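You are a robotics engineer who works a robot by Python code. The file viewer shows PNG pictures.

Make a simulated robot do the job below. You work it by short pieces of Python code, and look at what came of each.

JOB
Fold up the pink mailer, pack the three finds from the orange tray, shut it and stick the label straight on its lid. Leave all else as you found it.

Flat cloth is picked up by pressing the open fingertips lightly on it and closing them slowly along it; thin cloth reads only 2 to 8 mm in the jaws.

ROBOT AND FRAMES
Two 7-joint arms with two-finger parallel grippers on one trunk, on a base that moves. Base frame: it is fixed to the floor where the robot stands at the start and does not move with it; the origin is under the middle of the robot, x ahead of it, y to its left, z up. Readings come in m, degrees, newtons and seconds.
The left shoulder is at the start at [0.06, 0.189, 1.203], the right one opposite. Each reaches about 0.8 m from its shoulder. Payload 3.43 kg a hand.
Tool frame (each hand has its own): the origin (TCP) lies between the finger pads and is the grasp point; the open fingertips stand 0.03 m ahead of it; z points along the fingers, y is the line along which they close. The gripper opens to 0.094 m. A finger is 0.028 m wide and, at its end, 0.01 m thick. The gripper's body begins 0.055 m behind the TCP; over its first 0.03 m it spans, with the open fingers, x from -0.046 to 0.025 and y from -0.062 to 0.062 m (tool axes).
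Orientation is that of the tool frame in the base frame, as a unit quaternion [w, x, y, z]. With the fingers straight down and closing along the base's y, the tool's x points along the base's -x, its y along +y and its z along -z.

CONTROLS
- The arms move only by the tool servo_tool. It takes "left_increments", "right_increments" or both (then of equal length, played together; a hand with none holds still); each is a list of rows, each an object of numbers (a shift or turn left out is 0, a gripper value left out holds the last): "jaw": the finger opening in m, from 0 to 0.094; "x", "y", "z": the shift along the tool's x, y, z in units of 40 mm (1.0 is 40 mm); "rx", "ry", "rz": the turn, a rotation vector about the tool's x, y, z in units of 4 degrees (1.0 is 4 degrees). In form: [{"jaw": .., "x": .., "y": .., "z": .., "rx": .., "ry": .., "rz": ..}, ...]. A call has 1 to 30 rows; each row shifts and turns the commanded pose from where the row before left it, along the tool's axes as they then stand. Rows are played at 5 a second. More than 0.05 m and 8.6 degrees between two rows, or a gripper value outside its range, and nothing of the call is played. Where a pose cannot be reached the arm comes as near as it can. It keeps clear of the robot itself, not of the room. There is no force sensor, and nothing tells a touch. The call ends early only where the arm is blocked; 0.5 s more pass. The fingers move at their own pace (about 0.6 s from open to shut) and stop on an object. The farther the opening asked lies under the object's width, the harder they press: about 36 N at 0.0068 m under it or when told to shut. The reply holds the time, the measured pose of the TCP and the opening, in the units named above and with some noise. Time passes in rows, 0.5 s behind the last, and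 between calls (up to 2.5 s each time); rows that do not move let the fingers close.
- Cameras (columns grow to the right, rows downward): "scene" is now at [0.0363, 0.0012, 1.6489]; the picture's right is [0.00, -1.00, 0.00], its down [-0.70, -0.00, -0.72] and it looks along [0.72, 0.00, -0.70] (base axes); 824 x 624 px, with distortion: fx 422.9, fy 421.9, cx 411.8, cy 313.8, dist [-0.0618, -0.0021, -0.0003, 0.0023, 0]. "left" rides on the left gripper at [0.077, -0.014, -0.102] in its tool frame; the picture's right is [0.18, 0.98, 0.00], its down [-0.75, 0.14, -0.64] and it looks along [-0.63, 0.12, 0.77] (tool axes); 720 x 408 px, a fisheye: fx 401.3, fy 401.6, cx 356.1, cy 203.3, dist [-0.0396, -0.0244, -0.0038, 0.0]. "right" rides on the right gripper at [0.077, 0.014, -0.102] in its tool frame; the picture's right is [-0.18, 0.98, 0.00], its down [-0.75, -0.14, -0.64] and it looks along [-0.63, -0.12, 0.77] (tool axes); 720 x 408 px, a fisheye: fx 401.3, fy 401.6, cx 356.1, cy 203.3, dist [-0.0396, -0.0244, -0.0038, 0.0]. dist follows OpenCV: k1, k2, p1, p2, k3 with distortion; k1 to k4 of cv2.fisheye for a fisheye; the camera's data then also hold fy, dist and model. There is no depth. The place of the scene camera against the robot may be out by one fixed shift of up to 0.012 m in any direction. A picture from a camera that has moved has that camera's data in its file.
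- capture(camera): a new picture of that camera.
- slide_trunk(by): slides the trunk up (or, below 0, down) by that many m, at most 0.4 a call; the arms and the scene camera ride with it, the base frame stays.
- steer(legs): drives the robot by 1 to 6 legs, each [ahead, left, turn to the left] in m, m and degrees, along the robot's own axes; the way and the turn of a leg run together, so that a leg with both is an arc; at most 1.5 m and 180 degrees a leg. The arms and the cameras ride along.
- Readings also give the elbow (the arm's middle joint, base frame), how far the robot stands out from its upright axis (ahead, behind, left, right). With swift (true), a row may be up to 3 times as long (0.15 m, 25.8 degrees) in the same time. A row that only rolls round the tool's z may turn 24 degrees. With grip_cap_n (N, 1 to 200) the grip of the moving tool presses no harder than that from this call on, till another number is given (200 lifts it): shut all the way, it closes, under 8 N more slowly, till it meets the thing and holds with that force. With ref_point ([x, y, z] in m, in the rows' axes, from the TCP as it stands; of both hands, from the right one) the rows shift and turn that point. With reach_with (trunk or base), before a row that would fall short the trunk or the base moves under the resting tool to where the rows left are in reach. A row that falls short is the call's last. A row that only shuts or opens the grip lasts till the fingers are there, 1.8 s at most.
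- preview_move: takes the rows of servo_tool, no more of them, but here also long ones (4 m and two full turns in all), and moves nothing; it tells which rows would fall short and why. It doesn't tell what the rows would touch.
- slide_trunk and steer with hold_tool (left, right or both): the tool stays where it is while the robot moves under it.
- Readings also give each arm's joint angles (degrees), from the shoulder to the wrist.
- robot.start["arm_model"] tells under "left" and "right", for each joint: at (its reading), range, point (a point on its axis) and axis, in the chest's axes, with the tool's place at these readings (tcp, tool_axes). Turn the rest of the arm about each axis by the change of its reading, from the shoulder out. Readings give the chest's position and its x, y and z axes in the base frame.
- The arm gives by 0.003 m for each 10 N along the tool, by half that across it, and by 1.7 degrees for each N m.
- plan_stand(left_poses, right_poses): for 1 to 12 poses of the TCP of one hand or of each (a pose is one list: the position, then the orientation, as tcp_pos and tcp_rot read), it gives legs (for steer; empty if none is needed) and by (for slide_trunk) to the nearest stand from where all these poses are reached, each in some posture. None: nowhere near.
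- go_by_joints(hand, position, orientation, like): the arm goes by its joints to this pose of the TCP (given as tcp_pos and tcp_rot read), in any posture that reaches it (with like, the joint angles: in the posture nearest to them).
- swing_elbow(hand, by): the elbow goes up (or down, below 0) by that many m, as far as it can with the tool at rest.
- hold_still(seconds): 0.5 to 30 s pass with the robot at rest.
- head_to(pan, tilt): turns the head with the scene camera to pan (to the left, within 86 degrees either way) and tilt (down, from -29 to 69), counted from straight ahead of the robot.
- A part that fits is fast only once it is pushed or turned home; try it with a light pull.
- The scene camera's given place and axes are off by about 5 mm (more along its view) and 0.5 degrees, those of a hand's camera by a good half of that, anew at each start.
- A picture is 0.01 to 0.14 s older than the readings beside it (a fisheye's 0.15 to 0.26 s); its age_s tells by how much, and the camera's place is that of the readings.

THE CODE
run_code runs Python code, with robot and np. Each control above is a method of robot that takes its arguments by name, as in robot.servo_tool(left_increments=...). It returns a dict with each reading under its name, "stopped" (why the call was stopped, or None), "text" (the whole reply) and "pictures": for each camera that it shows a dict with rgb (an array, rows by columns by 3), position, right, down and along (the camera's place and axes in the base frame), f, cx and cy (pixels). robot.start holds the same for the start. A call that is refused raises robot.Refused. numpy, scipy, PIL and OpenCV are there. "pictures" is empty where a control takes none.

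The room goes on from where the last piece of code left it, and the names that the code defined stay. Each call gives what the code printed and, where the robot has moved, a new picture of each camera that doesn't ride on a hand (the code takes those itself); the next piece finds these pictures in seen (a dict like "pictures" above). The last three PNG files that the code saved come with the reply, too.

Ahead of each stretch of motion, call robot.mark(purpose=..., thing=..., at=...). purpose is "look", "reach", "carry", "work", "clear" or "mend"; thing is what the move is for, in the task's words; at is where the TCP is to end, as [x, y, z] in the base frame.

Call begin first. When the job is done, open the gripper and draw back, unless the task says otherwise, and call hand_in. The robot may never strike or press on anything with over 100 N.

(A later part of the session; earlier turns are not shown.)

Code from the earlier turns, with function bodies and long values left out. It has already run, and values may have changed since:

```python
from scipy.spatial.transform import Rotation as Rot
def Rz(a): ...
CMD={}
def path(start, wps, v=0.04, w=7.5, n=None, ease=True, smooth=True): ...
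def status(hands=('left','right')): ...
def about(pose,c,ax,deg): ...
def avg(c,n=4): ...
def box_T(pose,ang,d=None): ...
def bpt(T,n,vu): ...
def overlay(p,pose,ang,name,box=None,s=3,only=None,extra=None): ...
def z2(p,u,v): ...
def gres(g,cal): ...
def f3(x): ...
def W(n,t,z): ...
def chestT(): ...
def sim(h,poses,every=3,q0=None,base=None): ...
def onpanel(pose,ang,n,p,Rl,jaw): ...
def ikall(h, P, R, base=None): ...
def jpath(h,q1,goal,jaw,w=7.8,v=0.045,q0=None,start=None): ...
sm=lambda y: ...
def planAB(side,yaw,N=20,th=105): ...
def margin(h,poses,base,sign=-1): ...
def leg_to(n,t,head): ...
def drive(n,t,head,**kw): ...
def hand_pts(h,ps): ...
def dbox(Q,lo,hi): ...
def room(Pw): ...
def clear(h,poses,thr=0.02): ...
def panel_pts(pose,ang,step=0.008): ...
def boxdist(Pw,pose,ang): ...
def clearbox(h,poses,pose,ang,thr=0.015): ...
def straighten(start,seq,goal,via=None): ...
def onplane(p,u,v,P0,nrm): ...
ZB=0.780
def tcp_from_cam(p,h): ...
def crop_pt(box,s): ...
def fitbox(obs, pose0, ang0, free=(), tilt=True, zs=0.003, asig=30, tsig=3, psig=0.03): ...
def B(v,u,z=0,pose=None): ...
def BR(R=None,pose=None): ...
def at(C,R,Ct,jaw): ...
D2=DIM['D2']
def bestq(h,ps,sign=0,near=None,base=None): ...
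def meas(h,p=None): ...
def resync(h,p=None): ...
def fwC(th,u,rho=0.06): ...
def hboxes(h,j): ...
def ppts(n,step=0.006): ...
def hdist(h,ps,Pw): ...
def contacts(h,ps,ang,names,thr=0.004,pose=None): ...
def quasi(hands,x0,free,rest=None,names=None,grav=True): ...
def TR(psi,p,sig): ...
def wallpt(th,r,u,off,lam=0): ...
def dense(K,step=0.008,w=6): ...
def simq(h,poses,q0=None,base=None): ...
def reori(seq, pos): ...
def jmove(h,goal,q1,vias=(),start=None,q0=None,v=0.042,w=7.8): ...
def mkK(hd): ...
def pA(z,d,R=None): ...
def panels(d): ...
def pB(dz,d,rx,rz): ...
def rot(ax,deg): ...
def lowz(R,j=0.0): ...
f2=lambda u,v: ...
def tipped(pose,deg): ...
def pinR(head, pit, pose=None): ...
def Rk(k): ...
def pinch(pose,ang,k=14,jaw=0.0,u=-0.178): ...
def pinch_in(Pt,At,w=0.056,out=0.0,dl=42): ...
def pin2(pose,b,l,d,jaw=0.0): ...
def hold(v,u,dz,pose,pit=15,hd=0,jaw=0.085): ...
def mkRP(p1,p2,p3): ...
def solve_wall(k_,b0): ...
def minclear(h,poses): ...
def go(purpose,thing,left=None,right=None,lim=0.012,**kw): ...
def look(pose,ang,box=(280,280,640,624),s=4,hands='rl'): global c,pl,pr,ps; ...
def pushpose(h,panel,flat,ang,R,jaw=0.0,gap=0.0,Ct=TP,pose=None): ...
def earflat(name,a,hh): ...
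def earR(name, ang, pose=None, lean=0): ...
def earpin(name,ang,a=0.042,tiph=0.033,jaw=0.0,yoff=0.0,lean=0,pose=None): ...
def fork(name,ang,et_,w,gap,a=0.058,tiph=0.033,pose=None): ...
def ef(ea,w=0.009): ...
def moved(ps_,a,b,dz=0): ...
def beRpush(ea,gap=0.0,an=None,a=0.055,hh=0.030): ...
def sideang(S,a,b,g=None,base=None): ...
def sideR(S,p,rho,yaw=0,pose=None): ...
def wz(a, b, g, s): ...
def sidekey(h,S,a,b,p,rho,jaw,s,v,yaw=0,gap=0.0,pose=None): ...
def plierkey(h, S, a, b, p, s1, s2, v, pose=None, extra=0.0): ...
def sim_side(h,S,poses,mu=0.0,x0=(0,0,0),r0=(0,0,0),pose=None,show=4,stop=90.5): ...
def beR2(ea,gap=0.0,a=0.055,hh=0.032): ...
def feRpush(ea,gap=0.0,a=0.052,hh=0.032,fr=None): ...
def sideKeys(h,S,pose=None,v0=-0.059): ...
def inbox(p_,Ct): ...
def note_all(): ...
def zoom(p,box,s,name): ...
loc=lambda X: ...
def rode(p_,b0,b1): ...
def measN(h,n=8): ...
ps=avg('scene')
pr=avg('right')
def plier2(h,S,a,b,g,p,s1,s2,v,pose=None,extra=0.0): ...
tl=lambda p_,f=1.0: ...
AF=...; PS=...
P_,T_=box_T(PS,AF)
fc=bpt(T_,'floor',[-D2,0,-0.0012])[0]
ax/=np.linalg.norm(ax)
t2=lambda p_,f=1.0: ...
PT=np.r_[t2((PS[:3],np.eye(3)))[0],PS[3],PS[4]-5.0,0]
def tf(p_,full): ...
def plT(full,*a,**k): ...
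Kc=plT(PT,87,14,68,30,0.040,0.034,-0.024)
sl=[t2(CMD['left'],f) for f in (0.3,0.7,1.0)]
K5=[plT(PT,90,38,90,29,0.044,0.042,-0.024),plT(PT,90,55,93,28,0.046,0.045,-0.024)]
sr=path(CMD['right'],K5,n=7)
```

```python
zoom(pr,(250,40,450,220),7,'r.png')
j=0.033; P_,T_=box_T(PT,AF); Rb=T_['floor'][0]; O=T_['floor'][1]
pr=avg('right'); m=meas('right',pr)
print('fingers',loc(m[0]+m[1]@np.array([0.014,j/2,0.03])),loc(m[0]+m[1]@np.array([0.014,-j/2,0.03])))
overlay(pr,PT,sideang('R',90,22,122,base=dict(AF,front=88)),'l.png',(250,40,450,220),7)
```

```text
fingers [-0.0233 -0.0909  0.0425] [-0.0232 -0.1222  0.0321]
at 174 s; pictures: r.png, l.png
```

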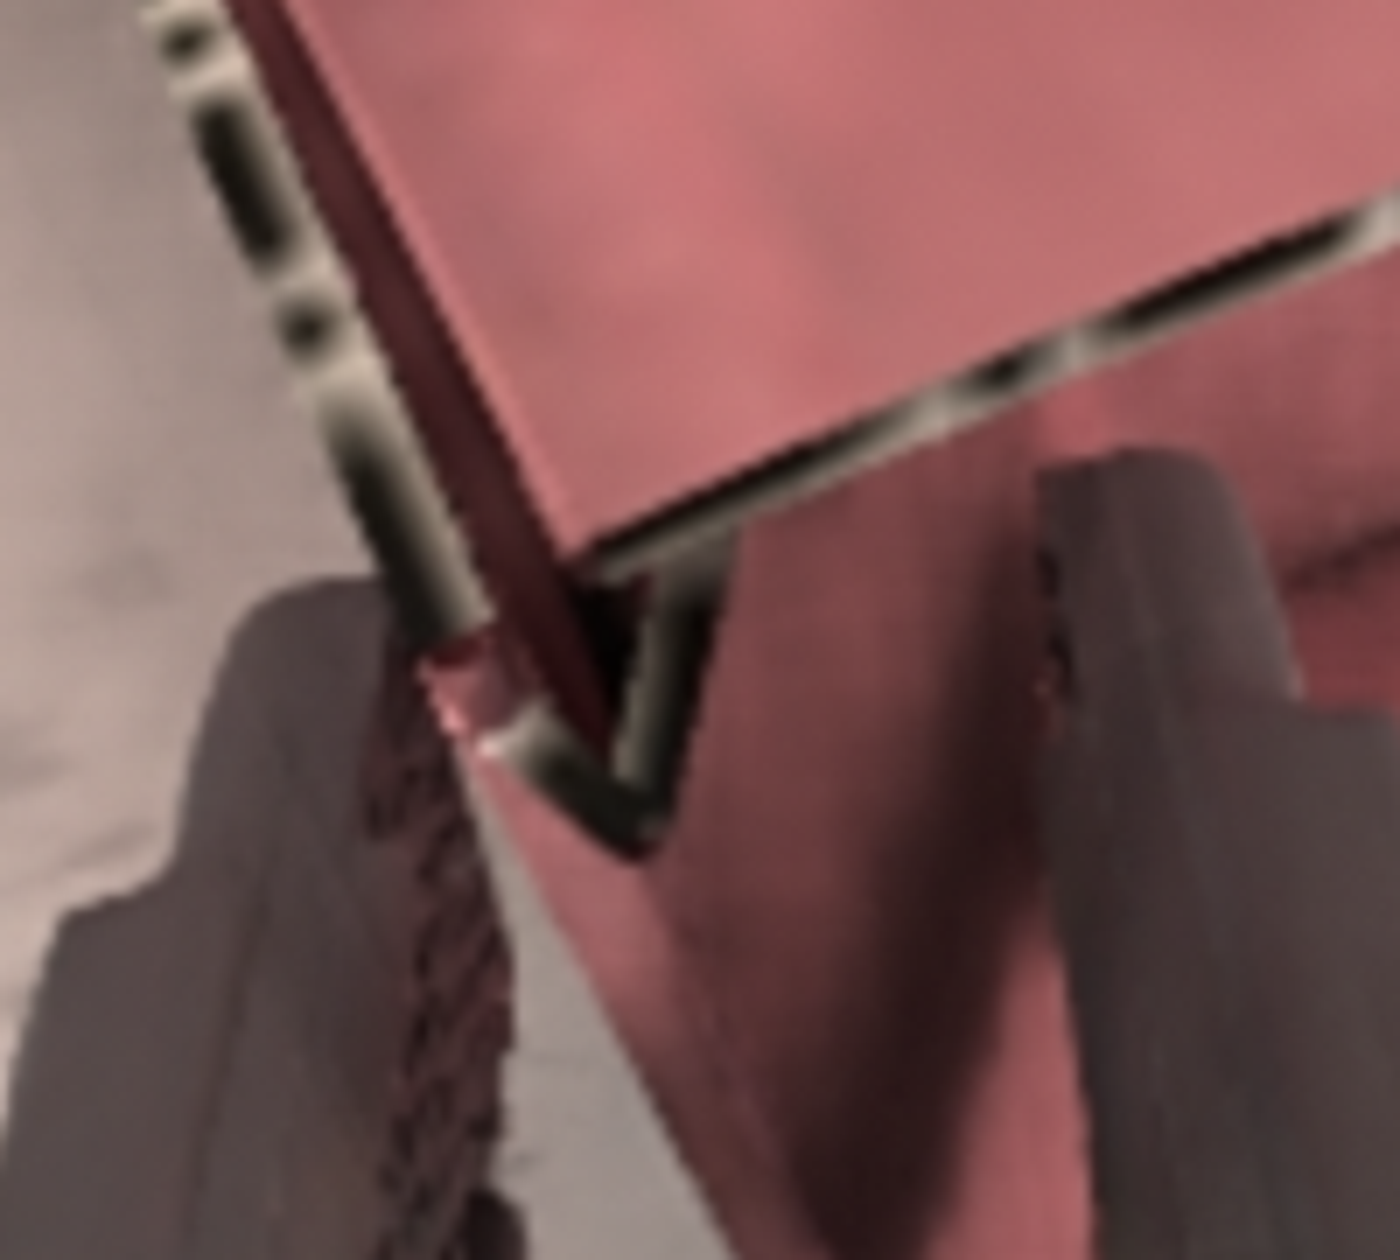

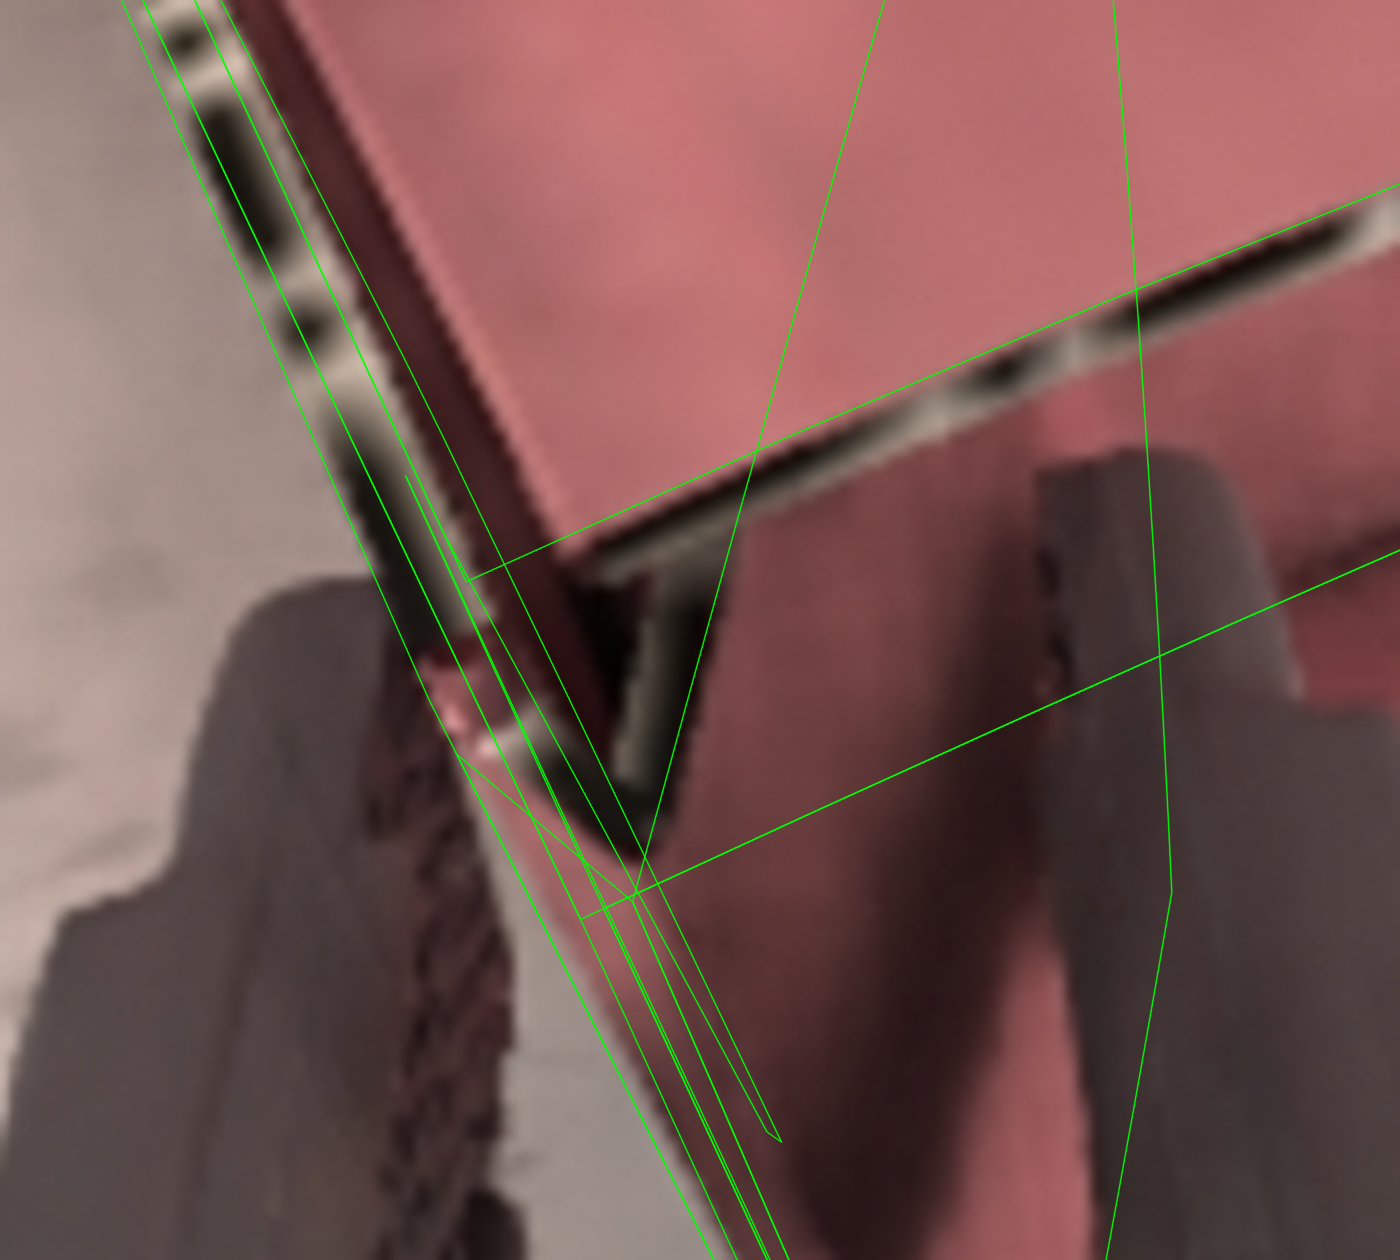

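```python
def hk(full,S,rho,jaw,wo,z,v,p):
    flat=np.r_[full[:2],ZB,full[3],0,0]; sg=1 if S=='R' else -1
    return tf(at(B(v,-sg*wo,z,flat),sideR(S,p,rho,0,flat),(0.014,-sg*jaw/2,0.03),jaw),full)
print(loc(CMD['right'][0]+CMD['right'][1]@np.array([0.014,-CMD['right'][2]/2,0.03])),CMD['right'][2])
sr=[hk(PT,'R',14,0.029,0.1246,0.032,-0.023,27.5),hk(PT,'R',10,0.025,0.1246,0.029,-0.022,27),hk(PT,'R',6,0.021,0.1249,0.025,-0.020,26),hk(PT,'R',2.5,0.017,0.1258,0.021,-0.018,25)]
for p_ in sr: print(loc(p_[0]+p_[1]@np.array([0.025,0,-0.055])))
r=go('work','right inner wall of the pink mailer',right=sr)
print(r['text'])
look(PT,sideang('R',90,35,136,base=dict(AF,front=88)),box=(280,240,640,584),hands=''); zoom(ps,(420,365,520,480),12,'l.png'); zoom(pr,(180,0,540,300),4,'r.png')
```

```text
[-0.024  -0.1246  0.0347] 0.0345131856091258
[-0.072  -0.1275  0.1037]
[-0.0704 -0.1246  0.1008]
[-0.0671 -0.1219  0.0973]
[-0.0639 -0.1205  0.0937]
every row is in reach
t 175.6 rows 4
right pos [ 0.7448 -0.1269  0.8432] err mm [-0.2  1.  -0.7] rot err [ 0.1  0.1 -0.1] jaw 0.0181 q [-4.9, 32.7, 63.8, 76.1, -2.1, -26.1, 5.4]
clock: 175.6
left_tcp_pos: [0.6731, 0.1072, 0.8251]
left_tcp_rot: [0.065, -0.213, 0.975, 0.018]
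left_opening: 0.0062
left_joint angles: [-13.0, 44.6, 59.3, 43.6, -5.3, 25.0, 18.3]
left_elbow: [0.477, 0.06, 1.2393]
right_tcp_pos: [0.7448, -0.1269, 0.8432]
right_tcp_rot: [0.273, -0.213, 0.934, 0.087]
right_opening: 0.0181
right_joint angles: [-4.9, 32.7, 63.8, 76.1, -2.1, -26.1, 5.4]
right_elbow: [0.5859, -0.2151, 1.2799]
right joints allow a turn about the tool's z of: [160.0, -170.0]
trunk travel left (down, up): [-0.771, 0.219]
robot x, y, heading: [0.2427, -0.1845, 24.1]
stands out: [0.547, 0.26, 0.267, 0.26]
chest position: [0.2481, -0.1859, 1.198]
chest axes: [[0.9136, 0.4066, -0.0014], [-0.4066, 0.9136, 0.0], [0.0013, 0.0006, 1.0]]
head pan, tilt: [0.2, 44.1]
at 176 s; pictures: scene, s.png, l.png, r.png
```

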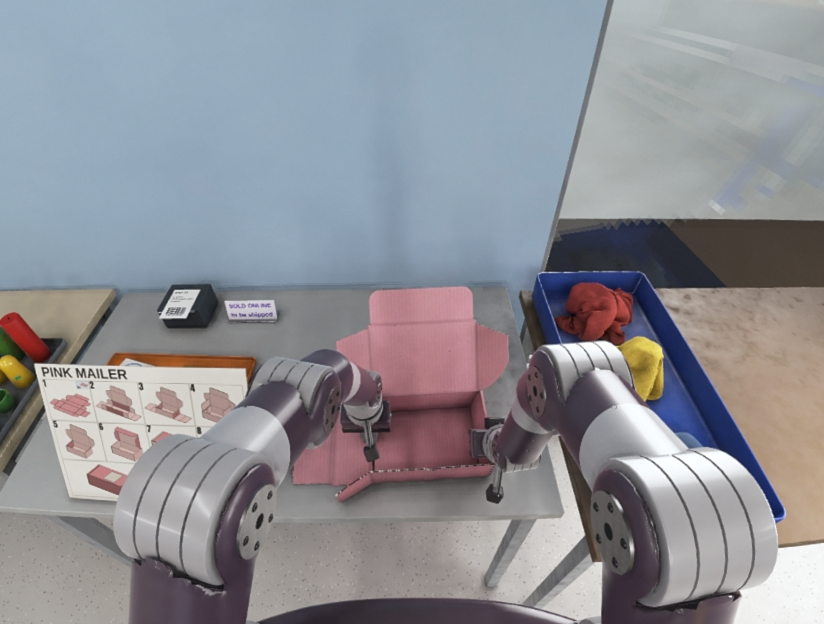

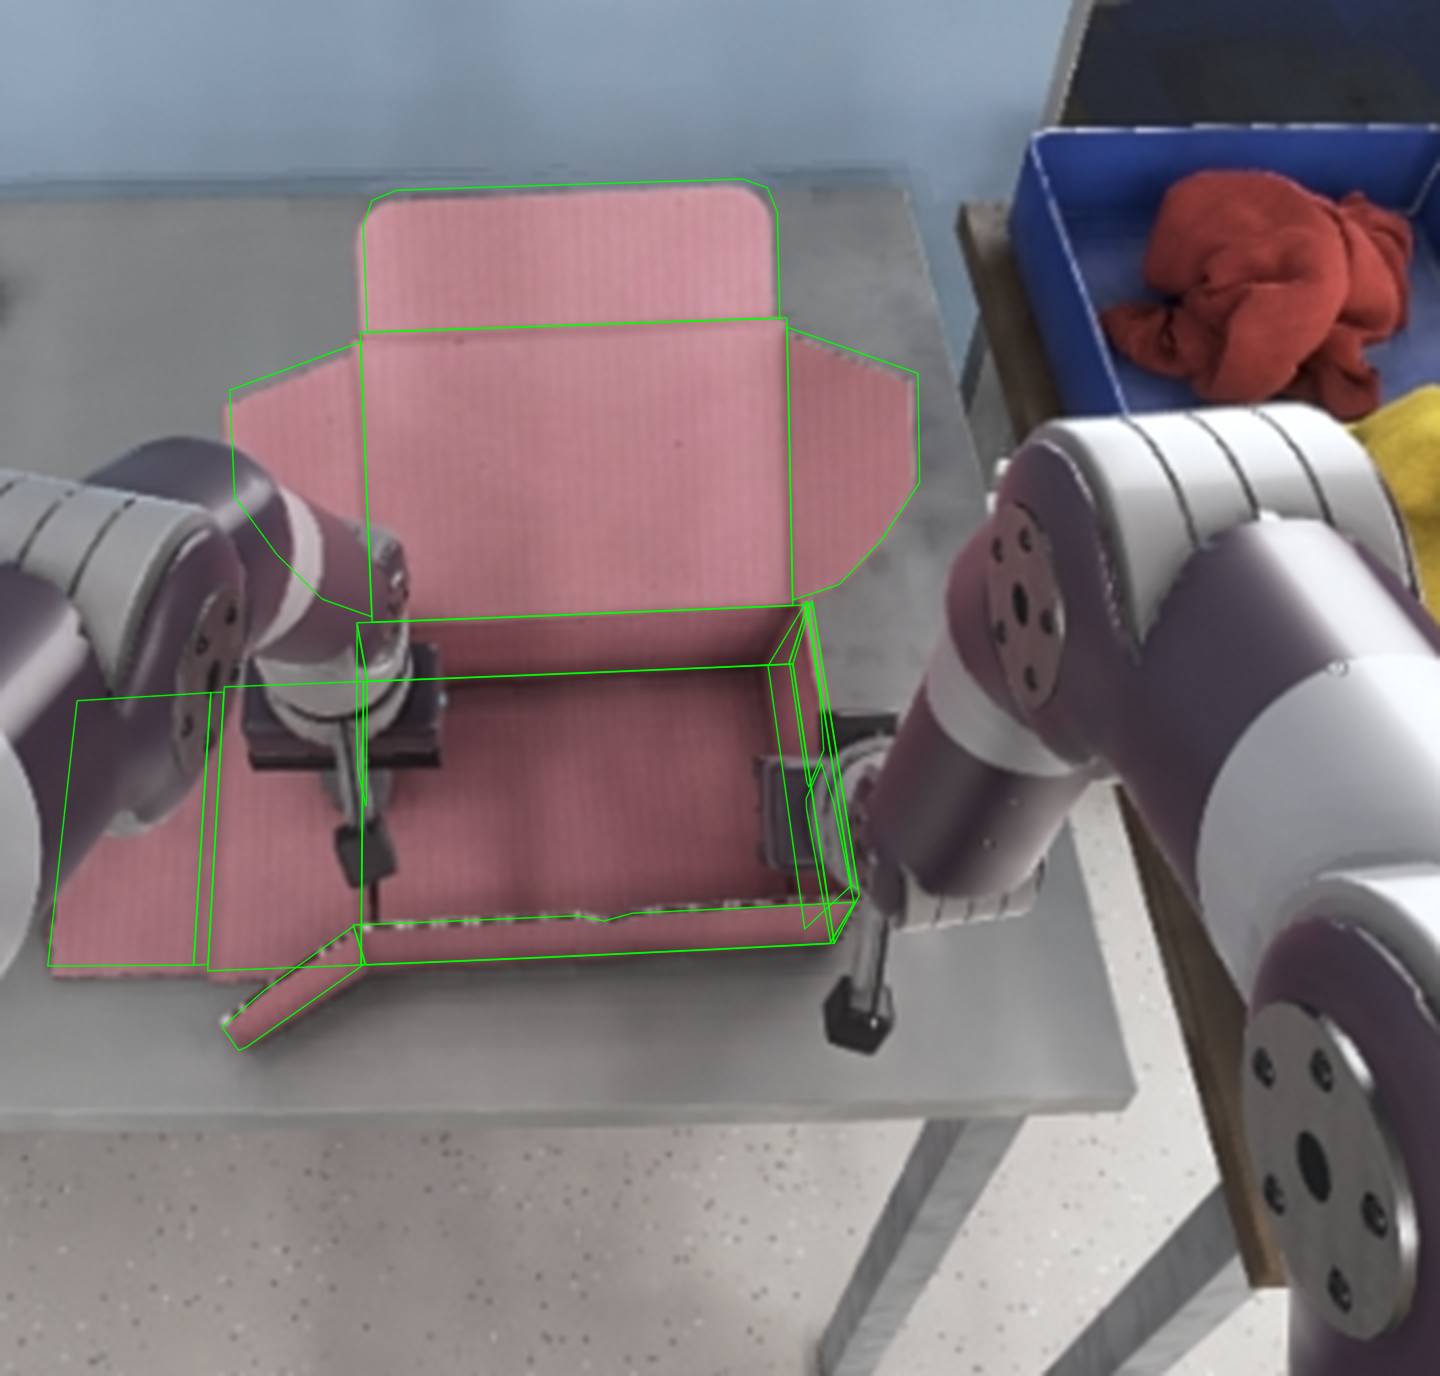

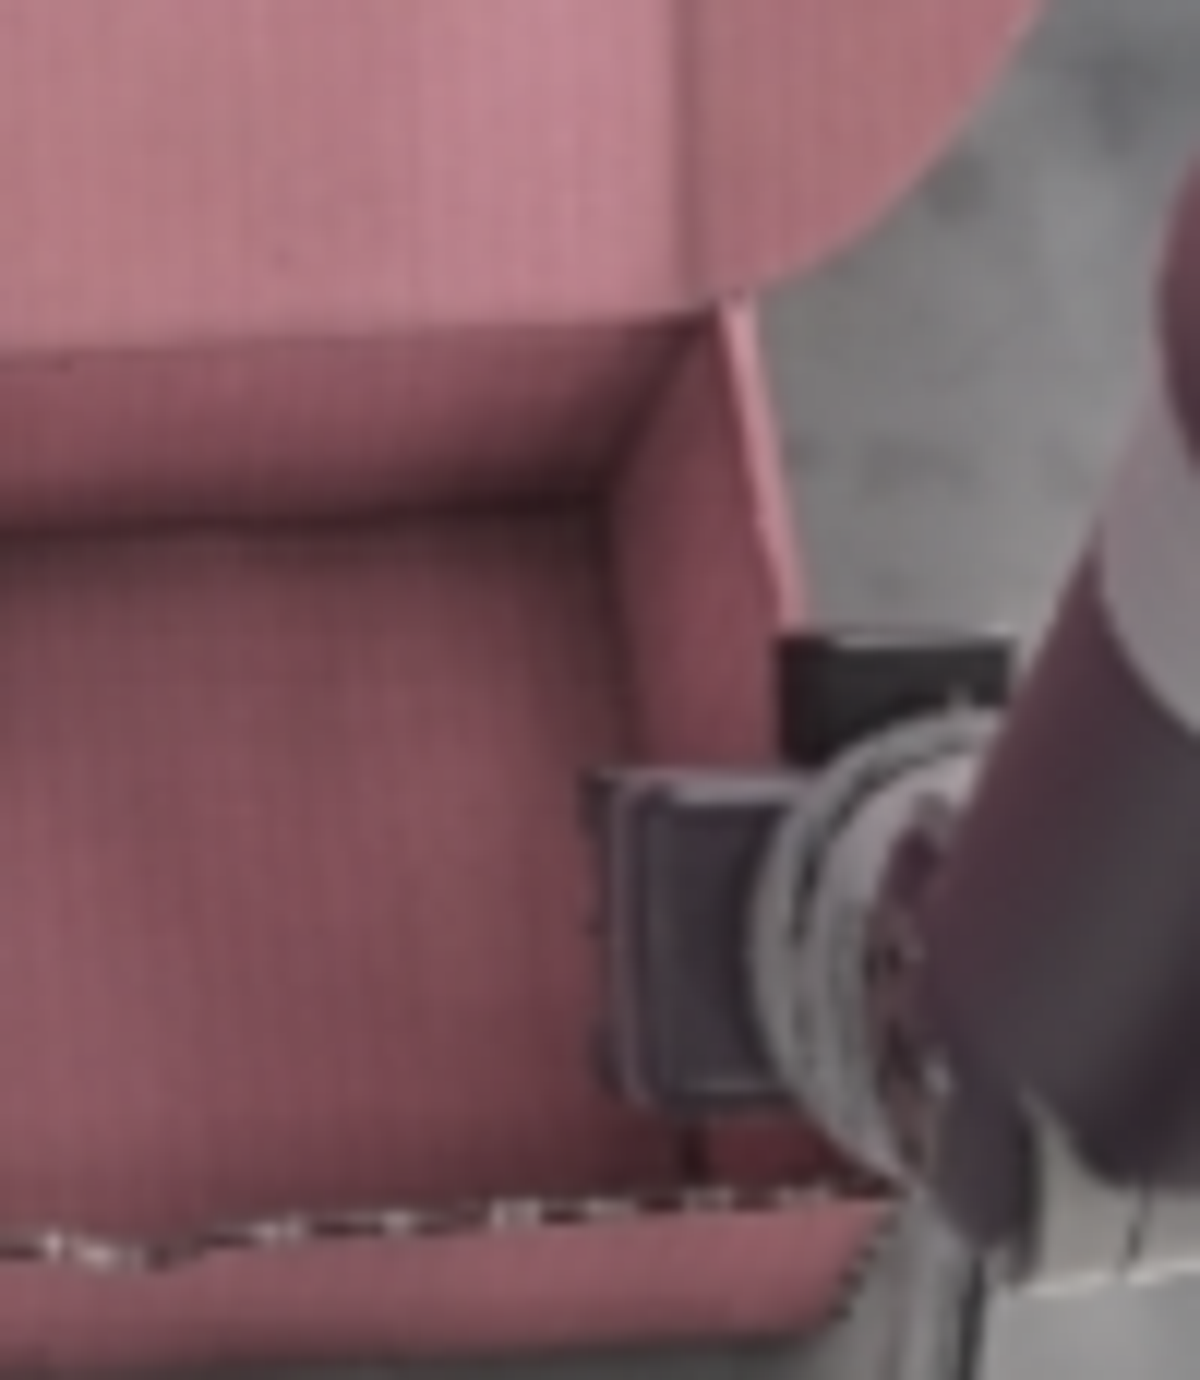

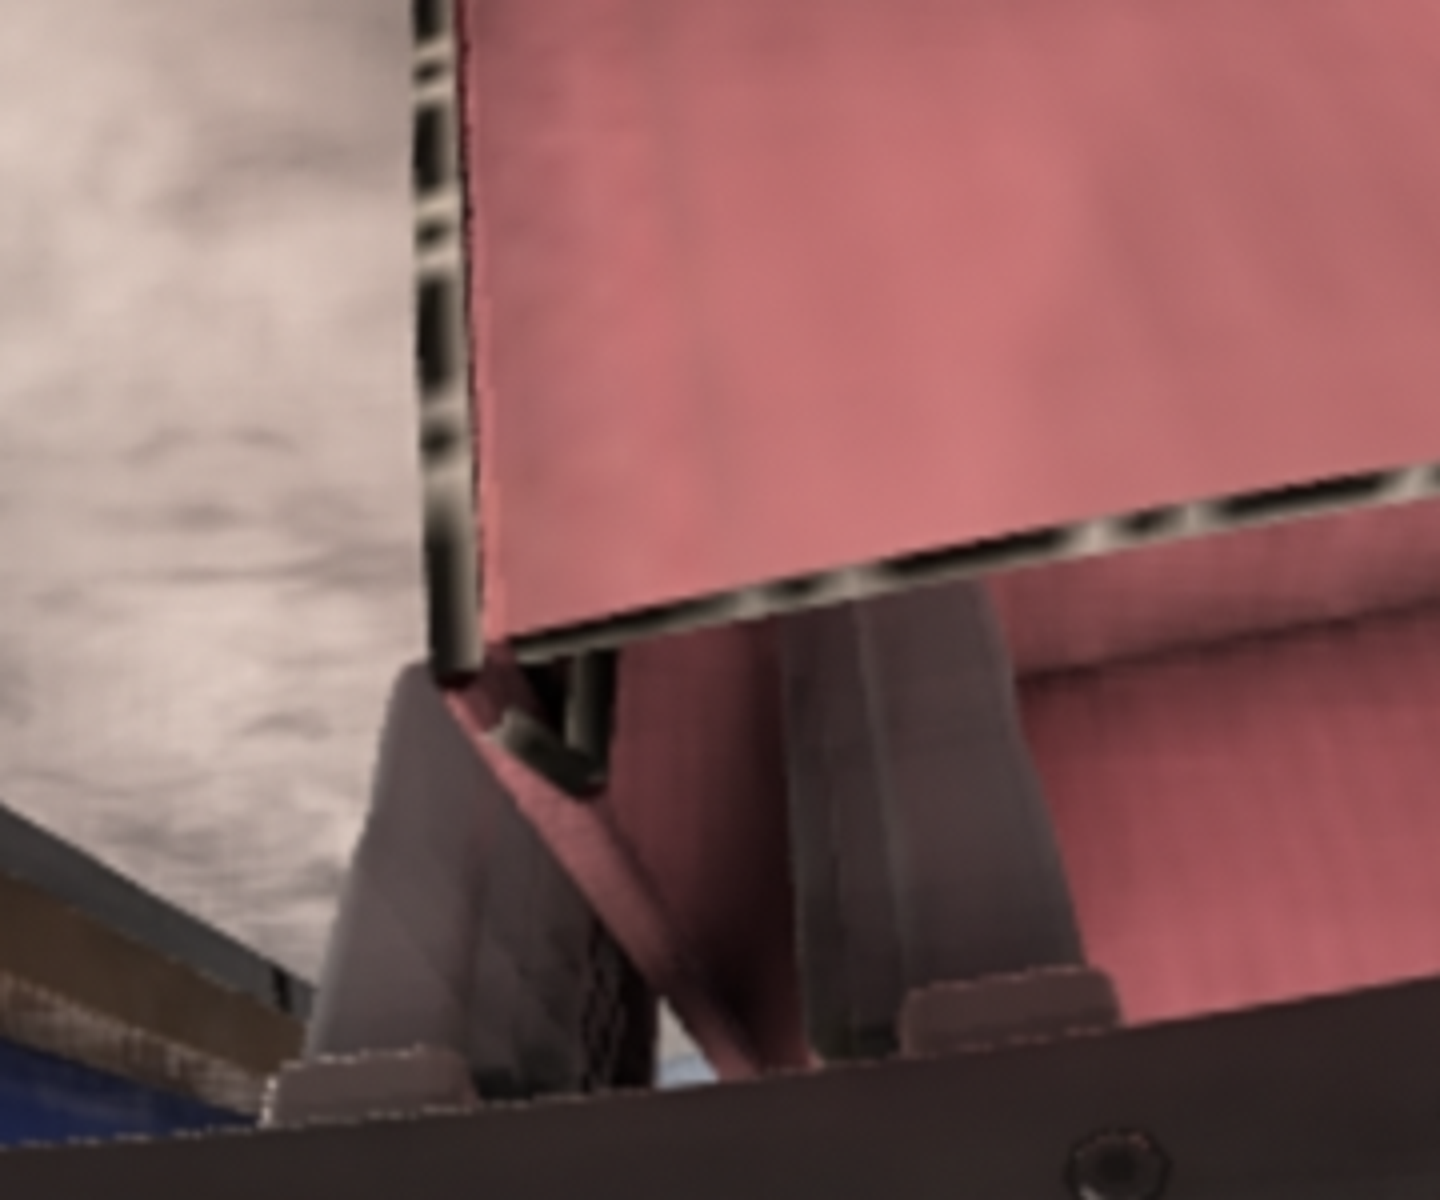

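```python
sr=[hk(PT,'R',1,0.0128,0.1260,0.017,-0.017,25),hk(PT,'R',0,0.0128,0.1262,0.012,-0.016,25),hk(PT,'R',0,0.0128,0.1262,0.007,-0.016,25)]
for p_ in sr: print(loc(p_[0]+p_[1]@np.array([0.025,0,-0.055])))
r=go('work','right inner wall of the pink mailer',right=sr)
print([l for l in r['text'].split('\n') if not l.startswith(('left_','right_','chest','head','trunk','robot','stands'))]); status(['left'])
look(PT,sideang('R',90,80,98,base=dict(AF,front=88)),box=(280,240,640,584),hands=''); zoom(ps,(420,365,520,480),12,'l.png'); zoom(pr,(180,0,540,300),4,'r.png')
```

```text
[-0.0629 -0.1209  0.0895]
[-0.0619 -0.1198  0.0844]
[-0.0619 -0.1198  0.0794]
every row is in reach
t 176.9 rows 3
right pos [ 0.7482 -0.1271  0.8332] err mm [-0.9 -0.1  3.2] rot err [0.2 0.2 0.6] jaw 0.0139 q [-5.8, 35.7, 63.3, 73.7, 3.3, -25.8, -0.4]
['clock: 176.9', "right joints allow a turn about the tool's z of: [170.0, -170.0]"]
left pos [0.674  0.1069 0.8257] err mm [1.  0.6 1. ] rot err [-0.8  0.7 -0.1] jaw 0.0062 q [-13.0, 45.0, 58.9, 43.4, -5.3, 25.6, 18.4]
at 177 s; pictures: scene, s.png, l.png, r.png
```

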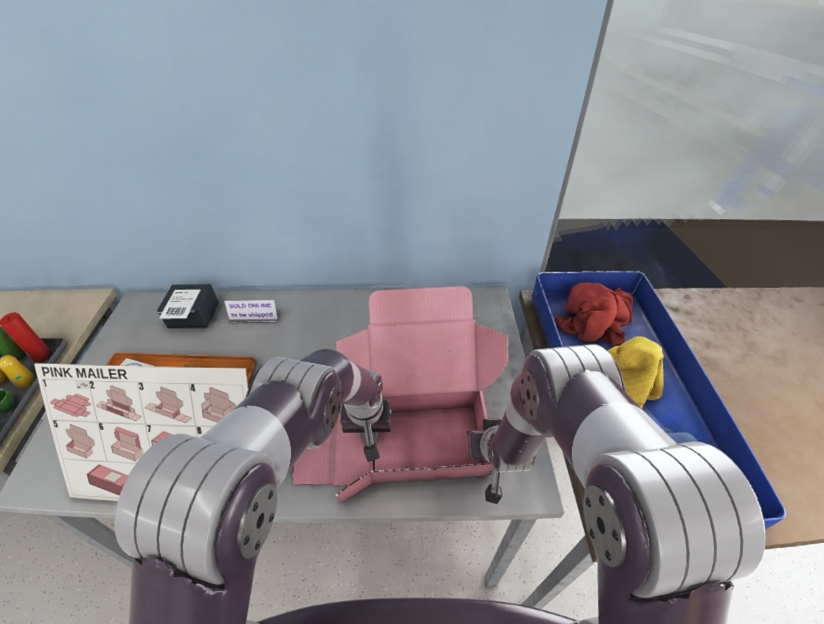

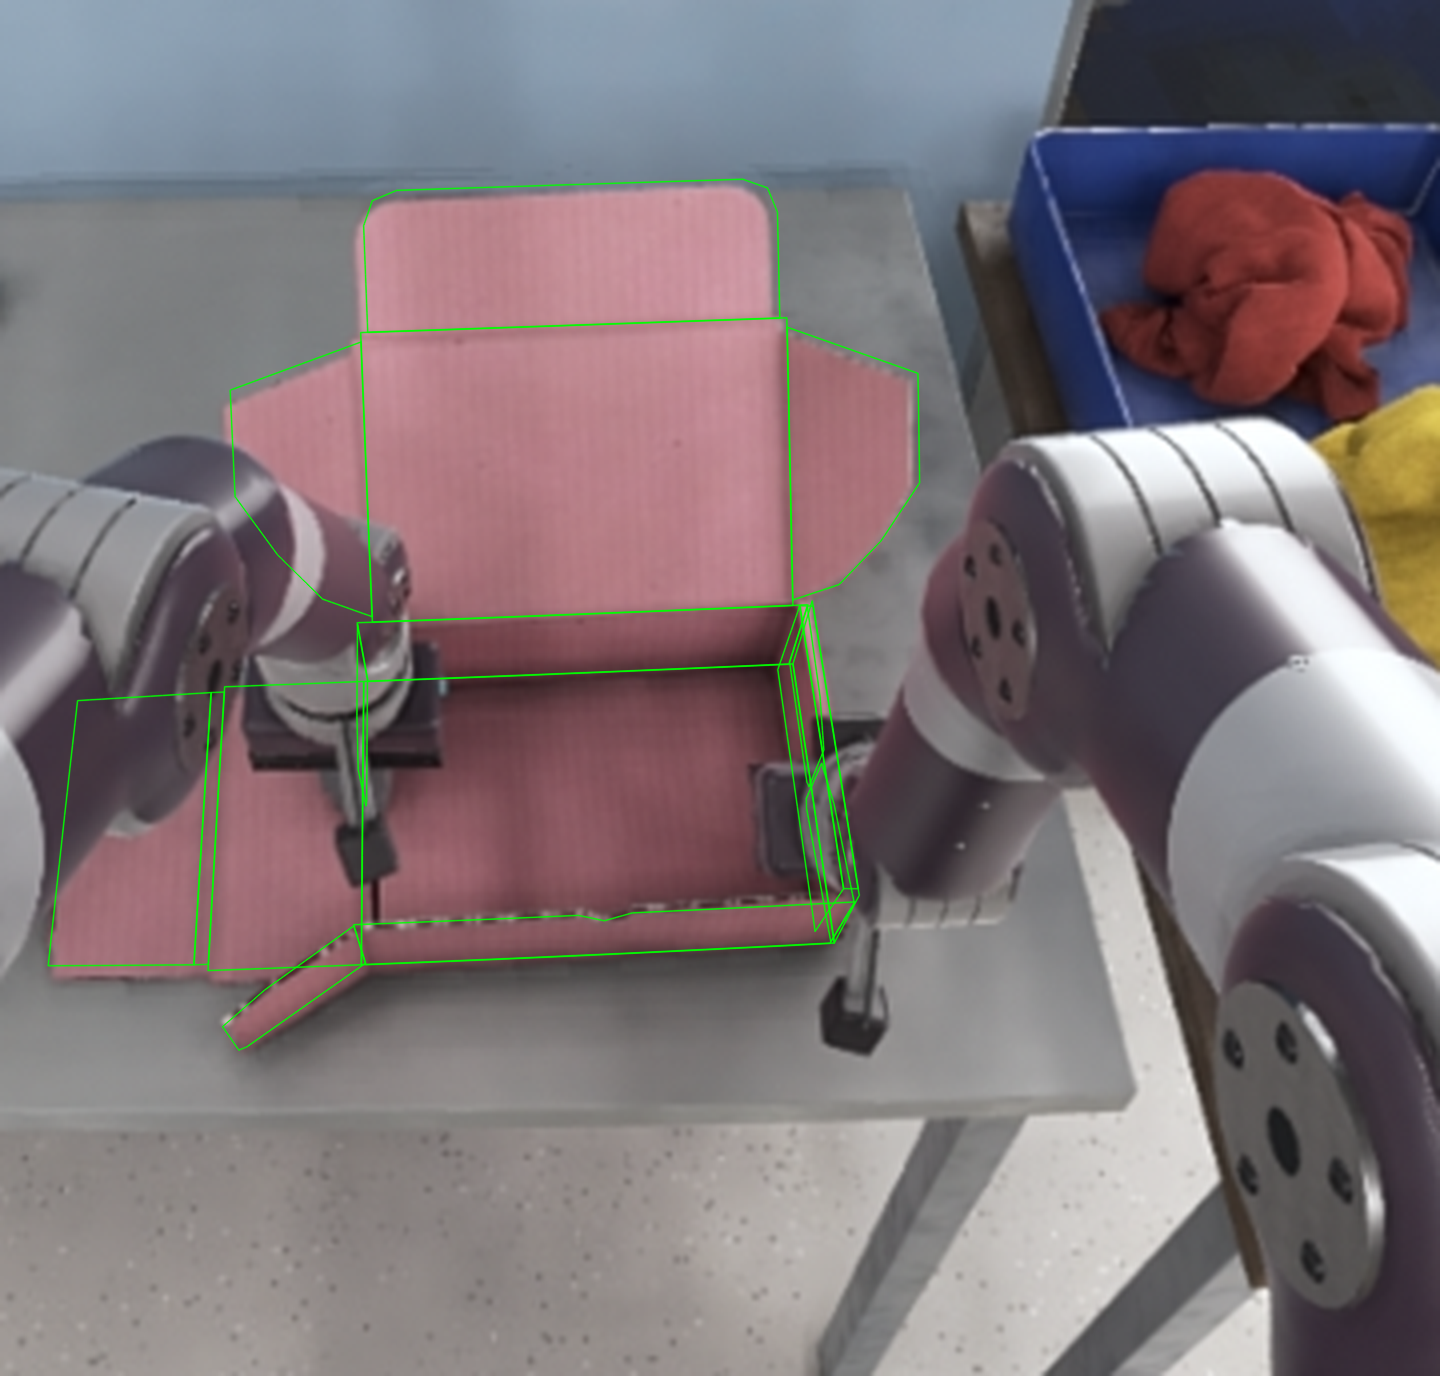

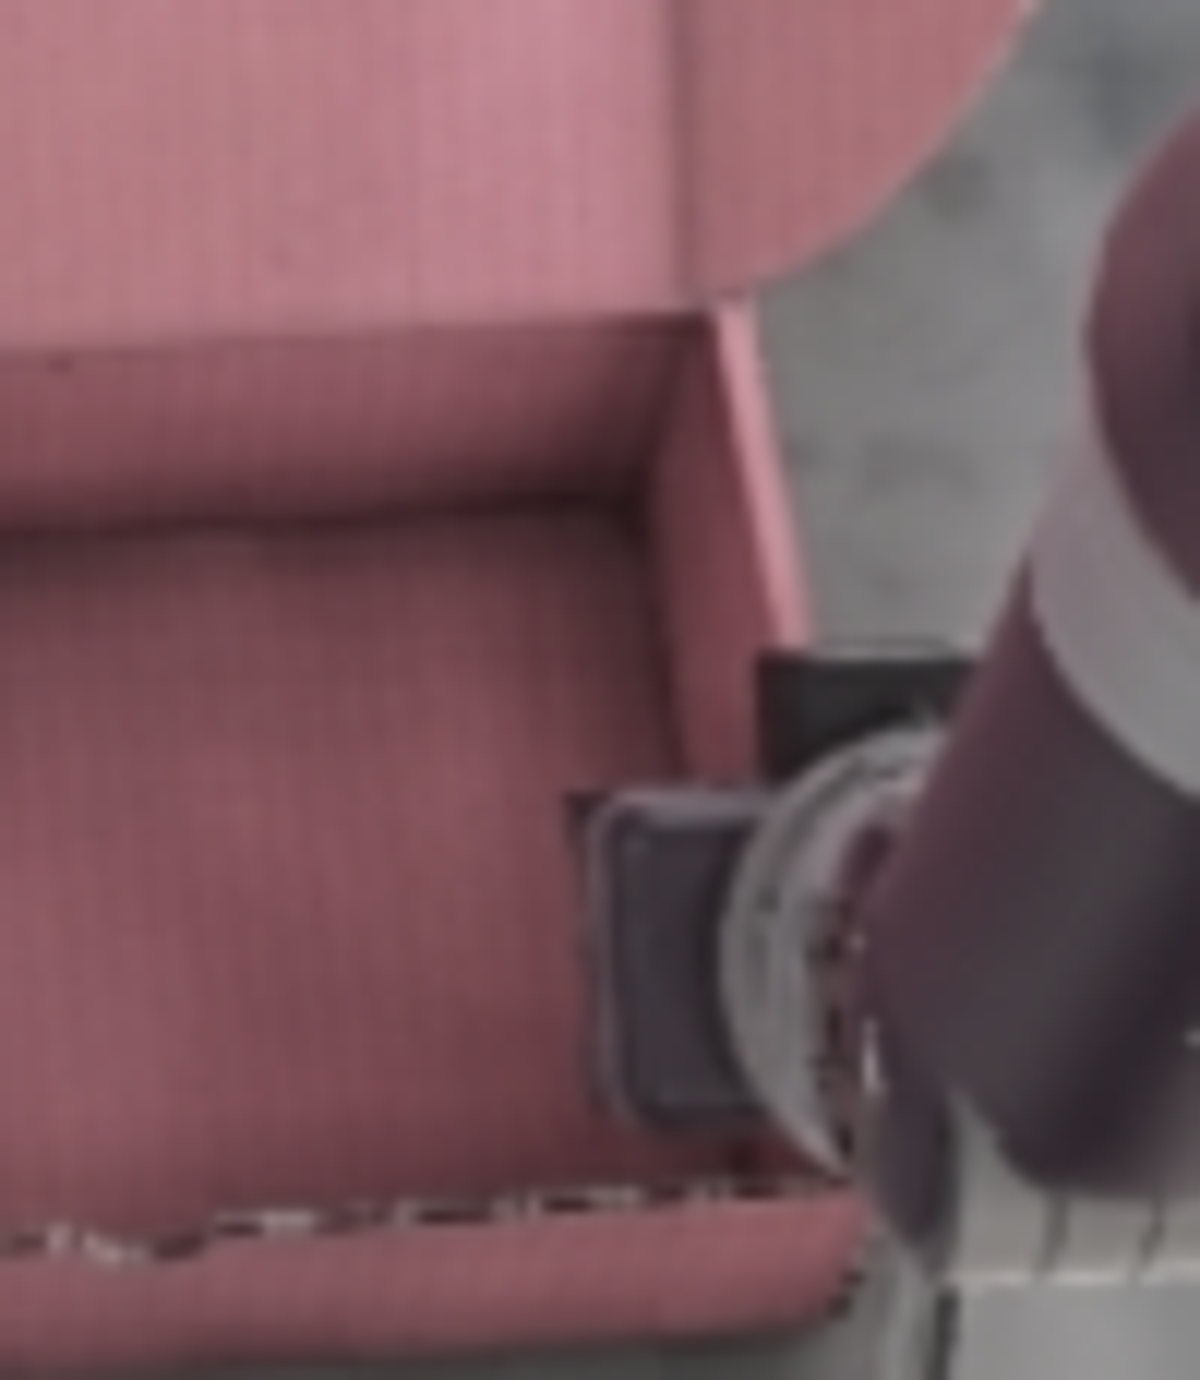

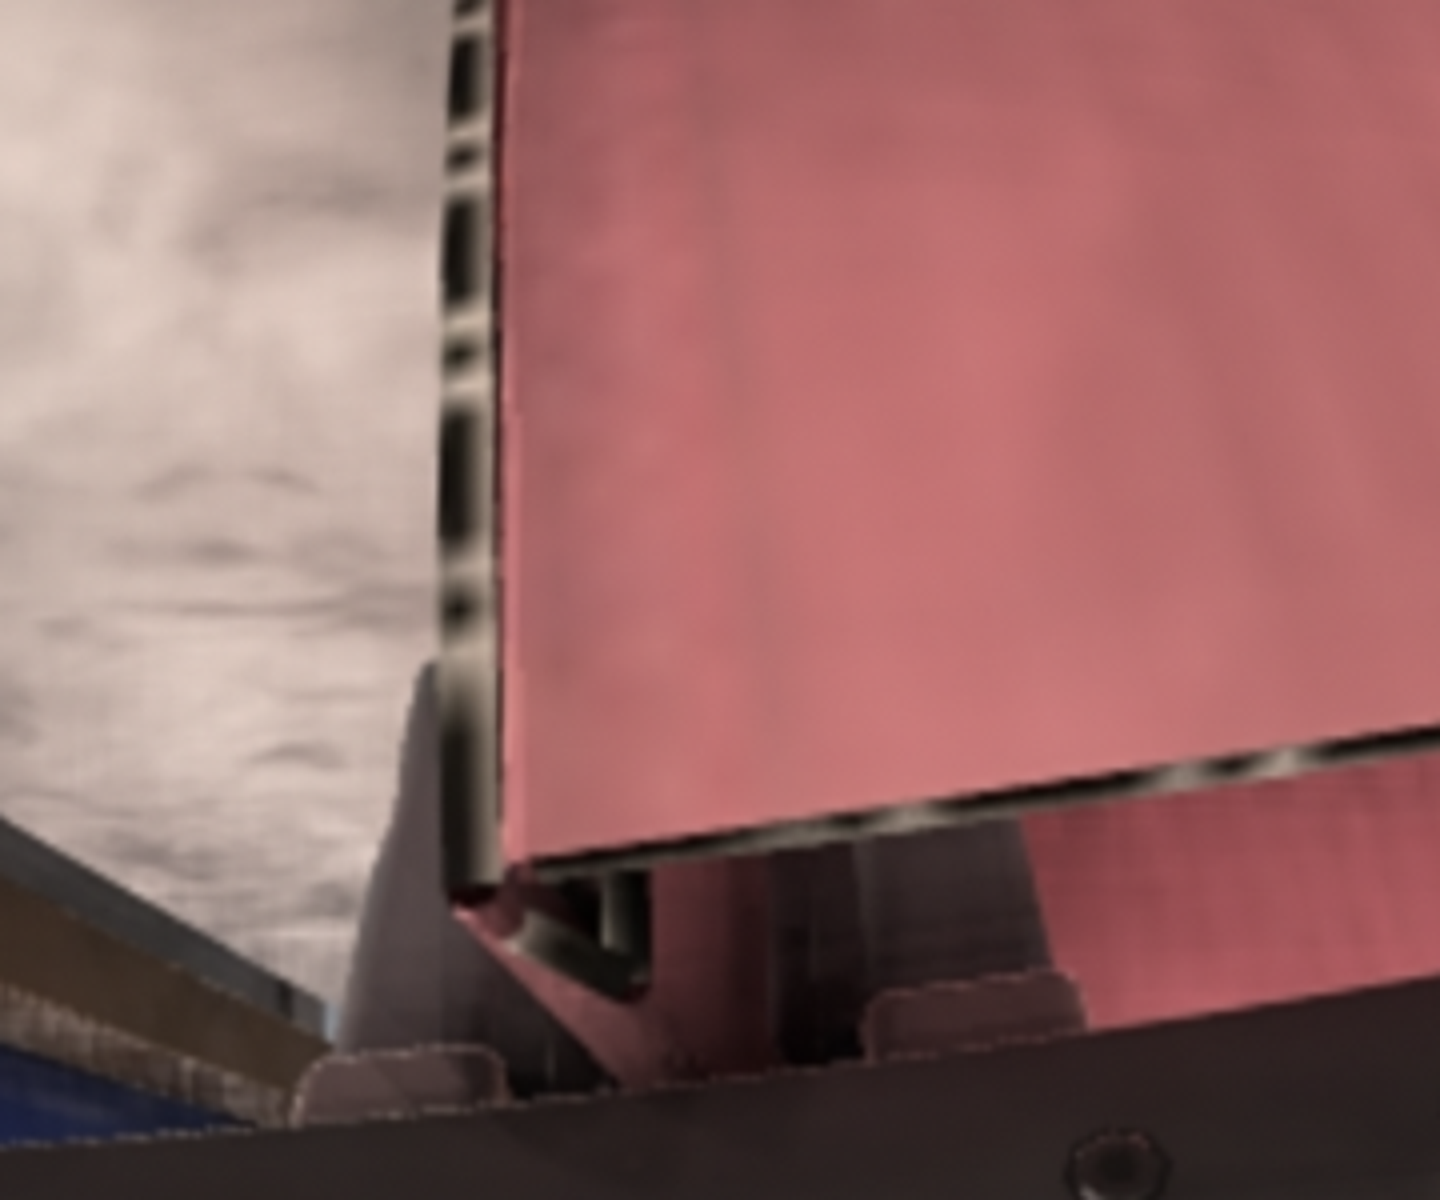

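```python
def extra(r): print([l for l in r['text'].split('\n') if not l.startswith(('left_','right_','chest','head','trunk','robot','stands','right joints','left joints'))])
sr=[hk(PT,'R',0,0.0128,0.1262,0.0045,-0.016,25),hk(PT,'R',0,0.0128,0.1262,0.002,-0.016,25)]
r=go('work','right inner wall of the pink mailer',right=sr); extra(r); status(['left'])
look(PT,sideang('R',90,80,98,base=dict(AF,front=88)),box=(280,240,640,584),hands=''); zoom(ps,(420,365,520,480),12,'l.png'); zoom(pr,(180,0,540,300),4,'r.png')
```

```text
every row is in reach
t 177.8 rows 2
right pos [ 0.7499 -0.1265  0.8305] err mm [0.2 0.2 5.4] rot err [-0.1  0.5  0.6] jaw 0.014 q [-5.8, 36.3, 62.9, 73.3, 3.6, -25.2, -0.7]
['clock: 177.8']
left pos [0.6735 0.1068 0.8261] err mm [0.5 0.5 1.4] rot err [-0.8  0.9 -0. ] jaw 0.0062 q [-13.1, 45.1, 58.9, 43.4, -5.5, 25.7, 18.7]
at 178 s; pictures: scene, s.png, l.png, r.png
```

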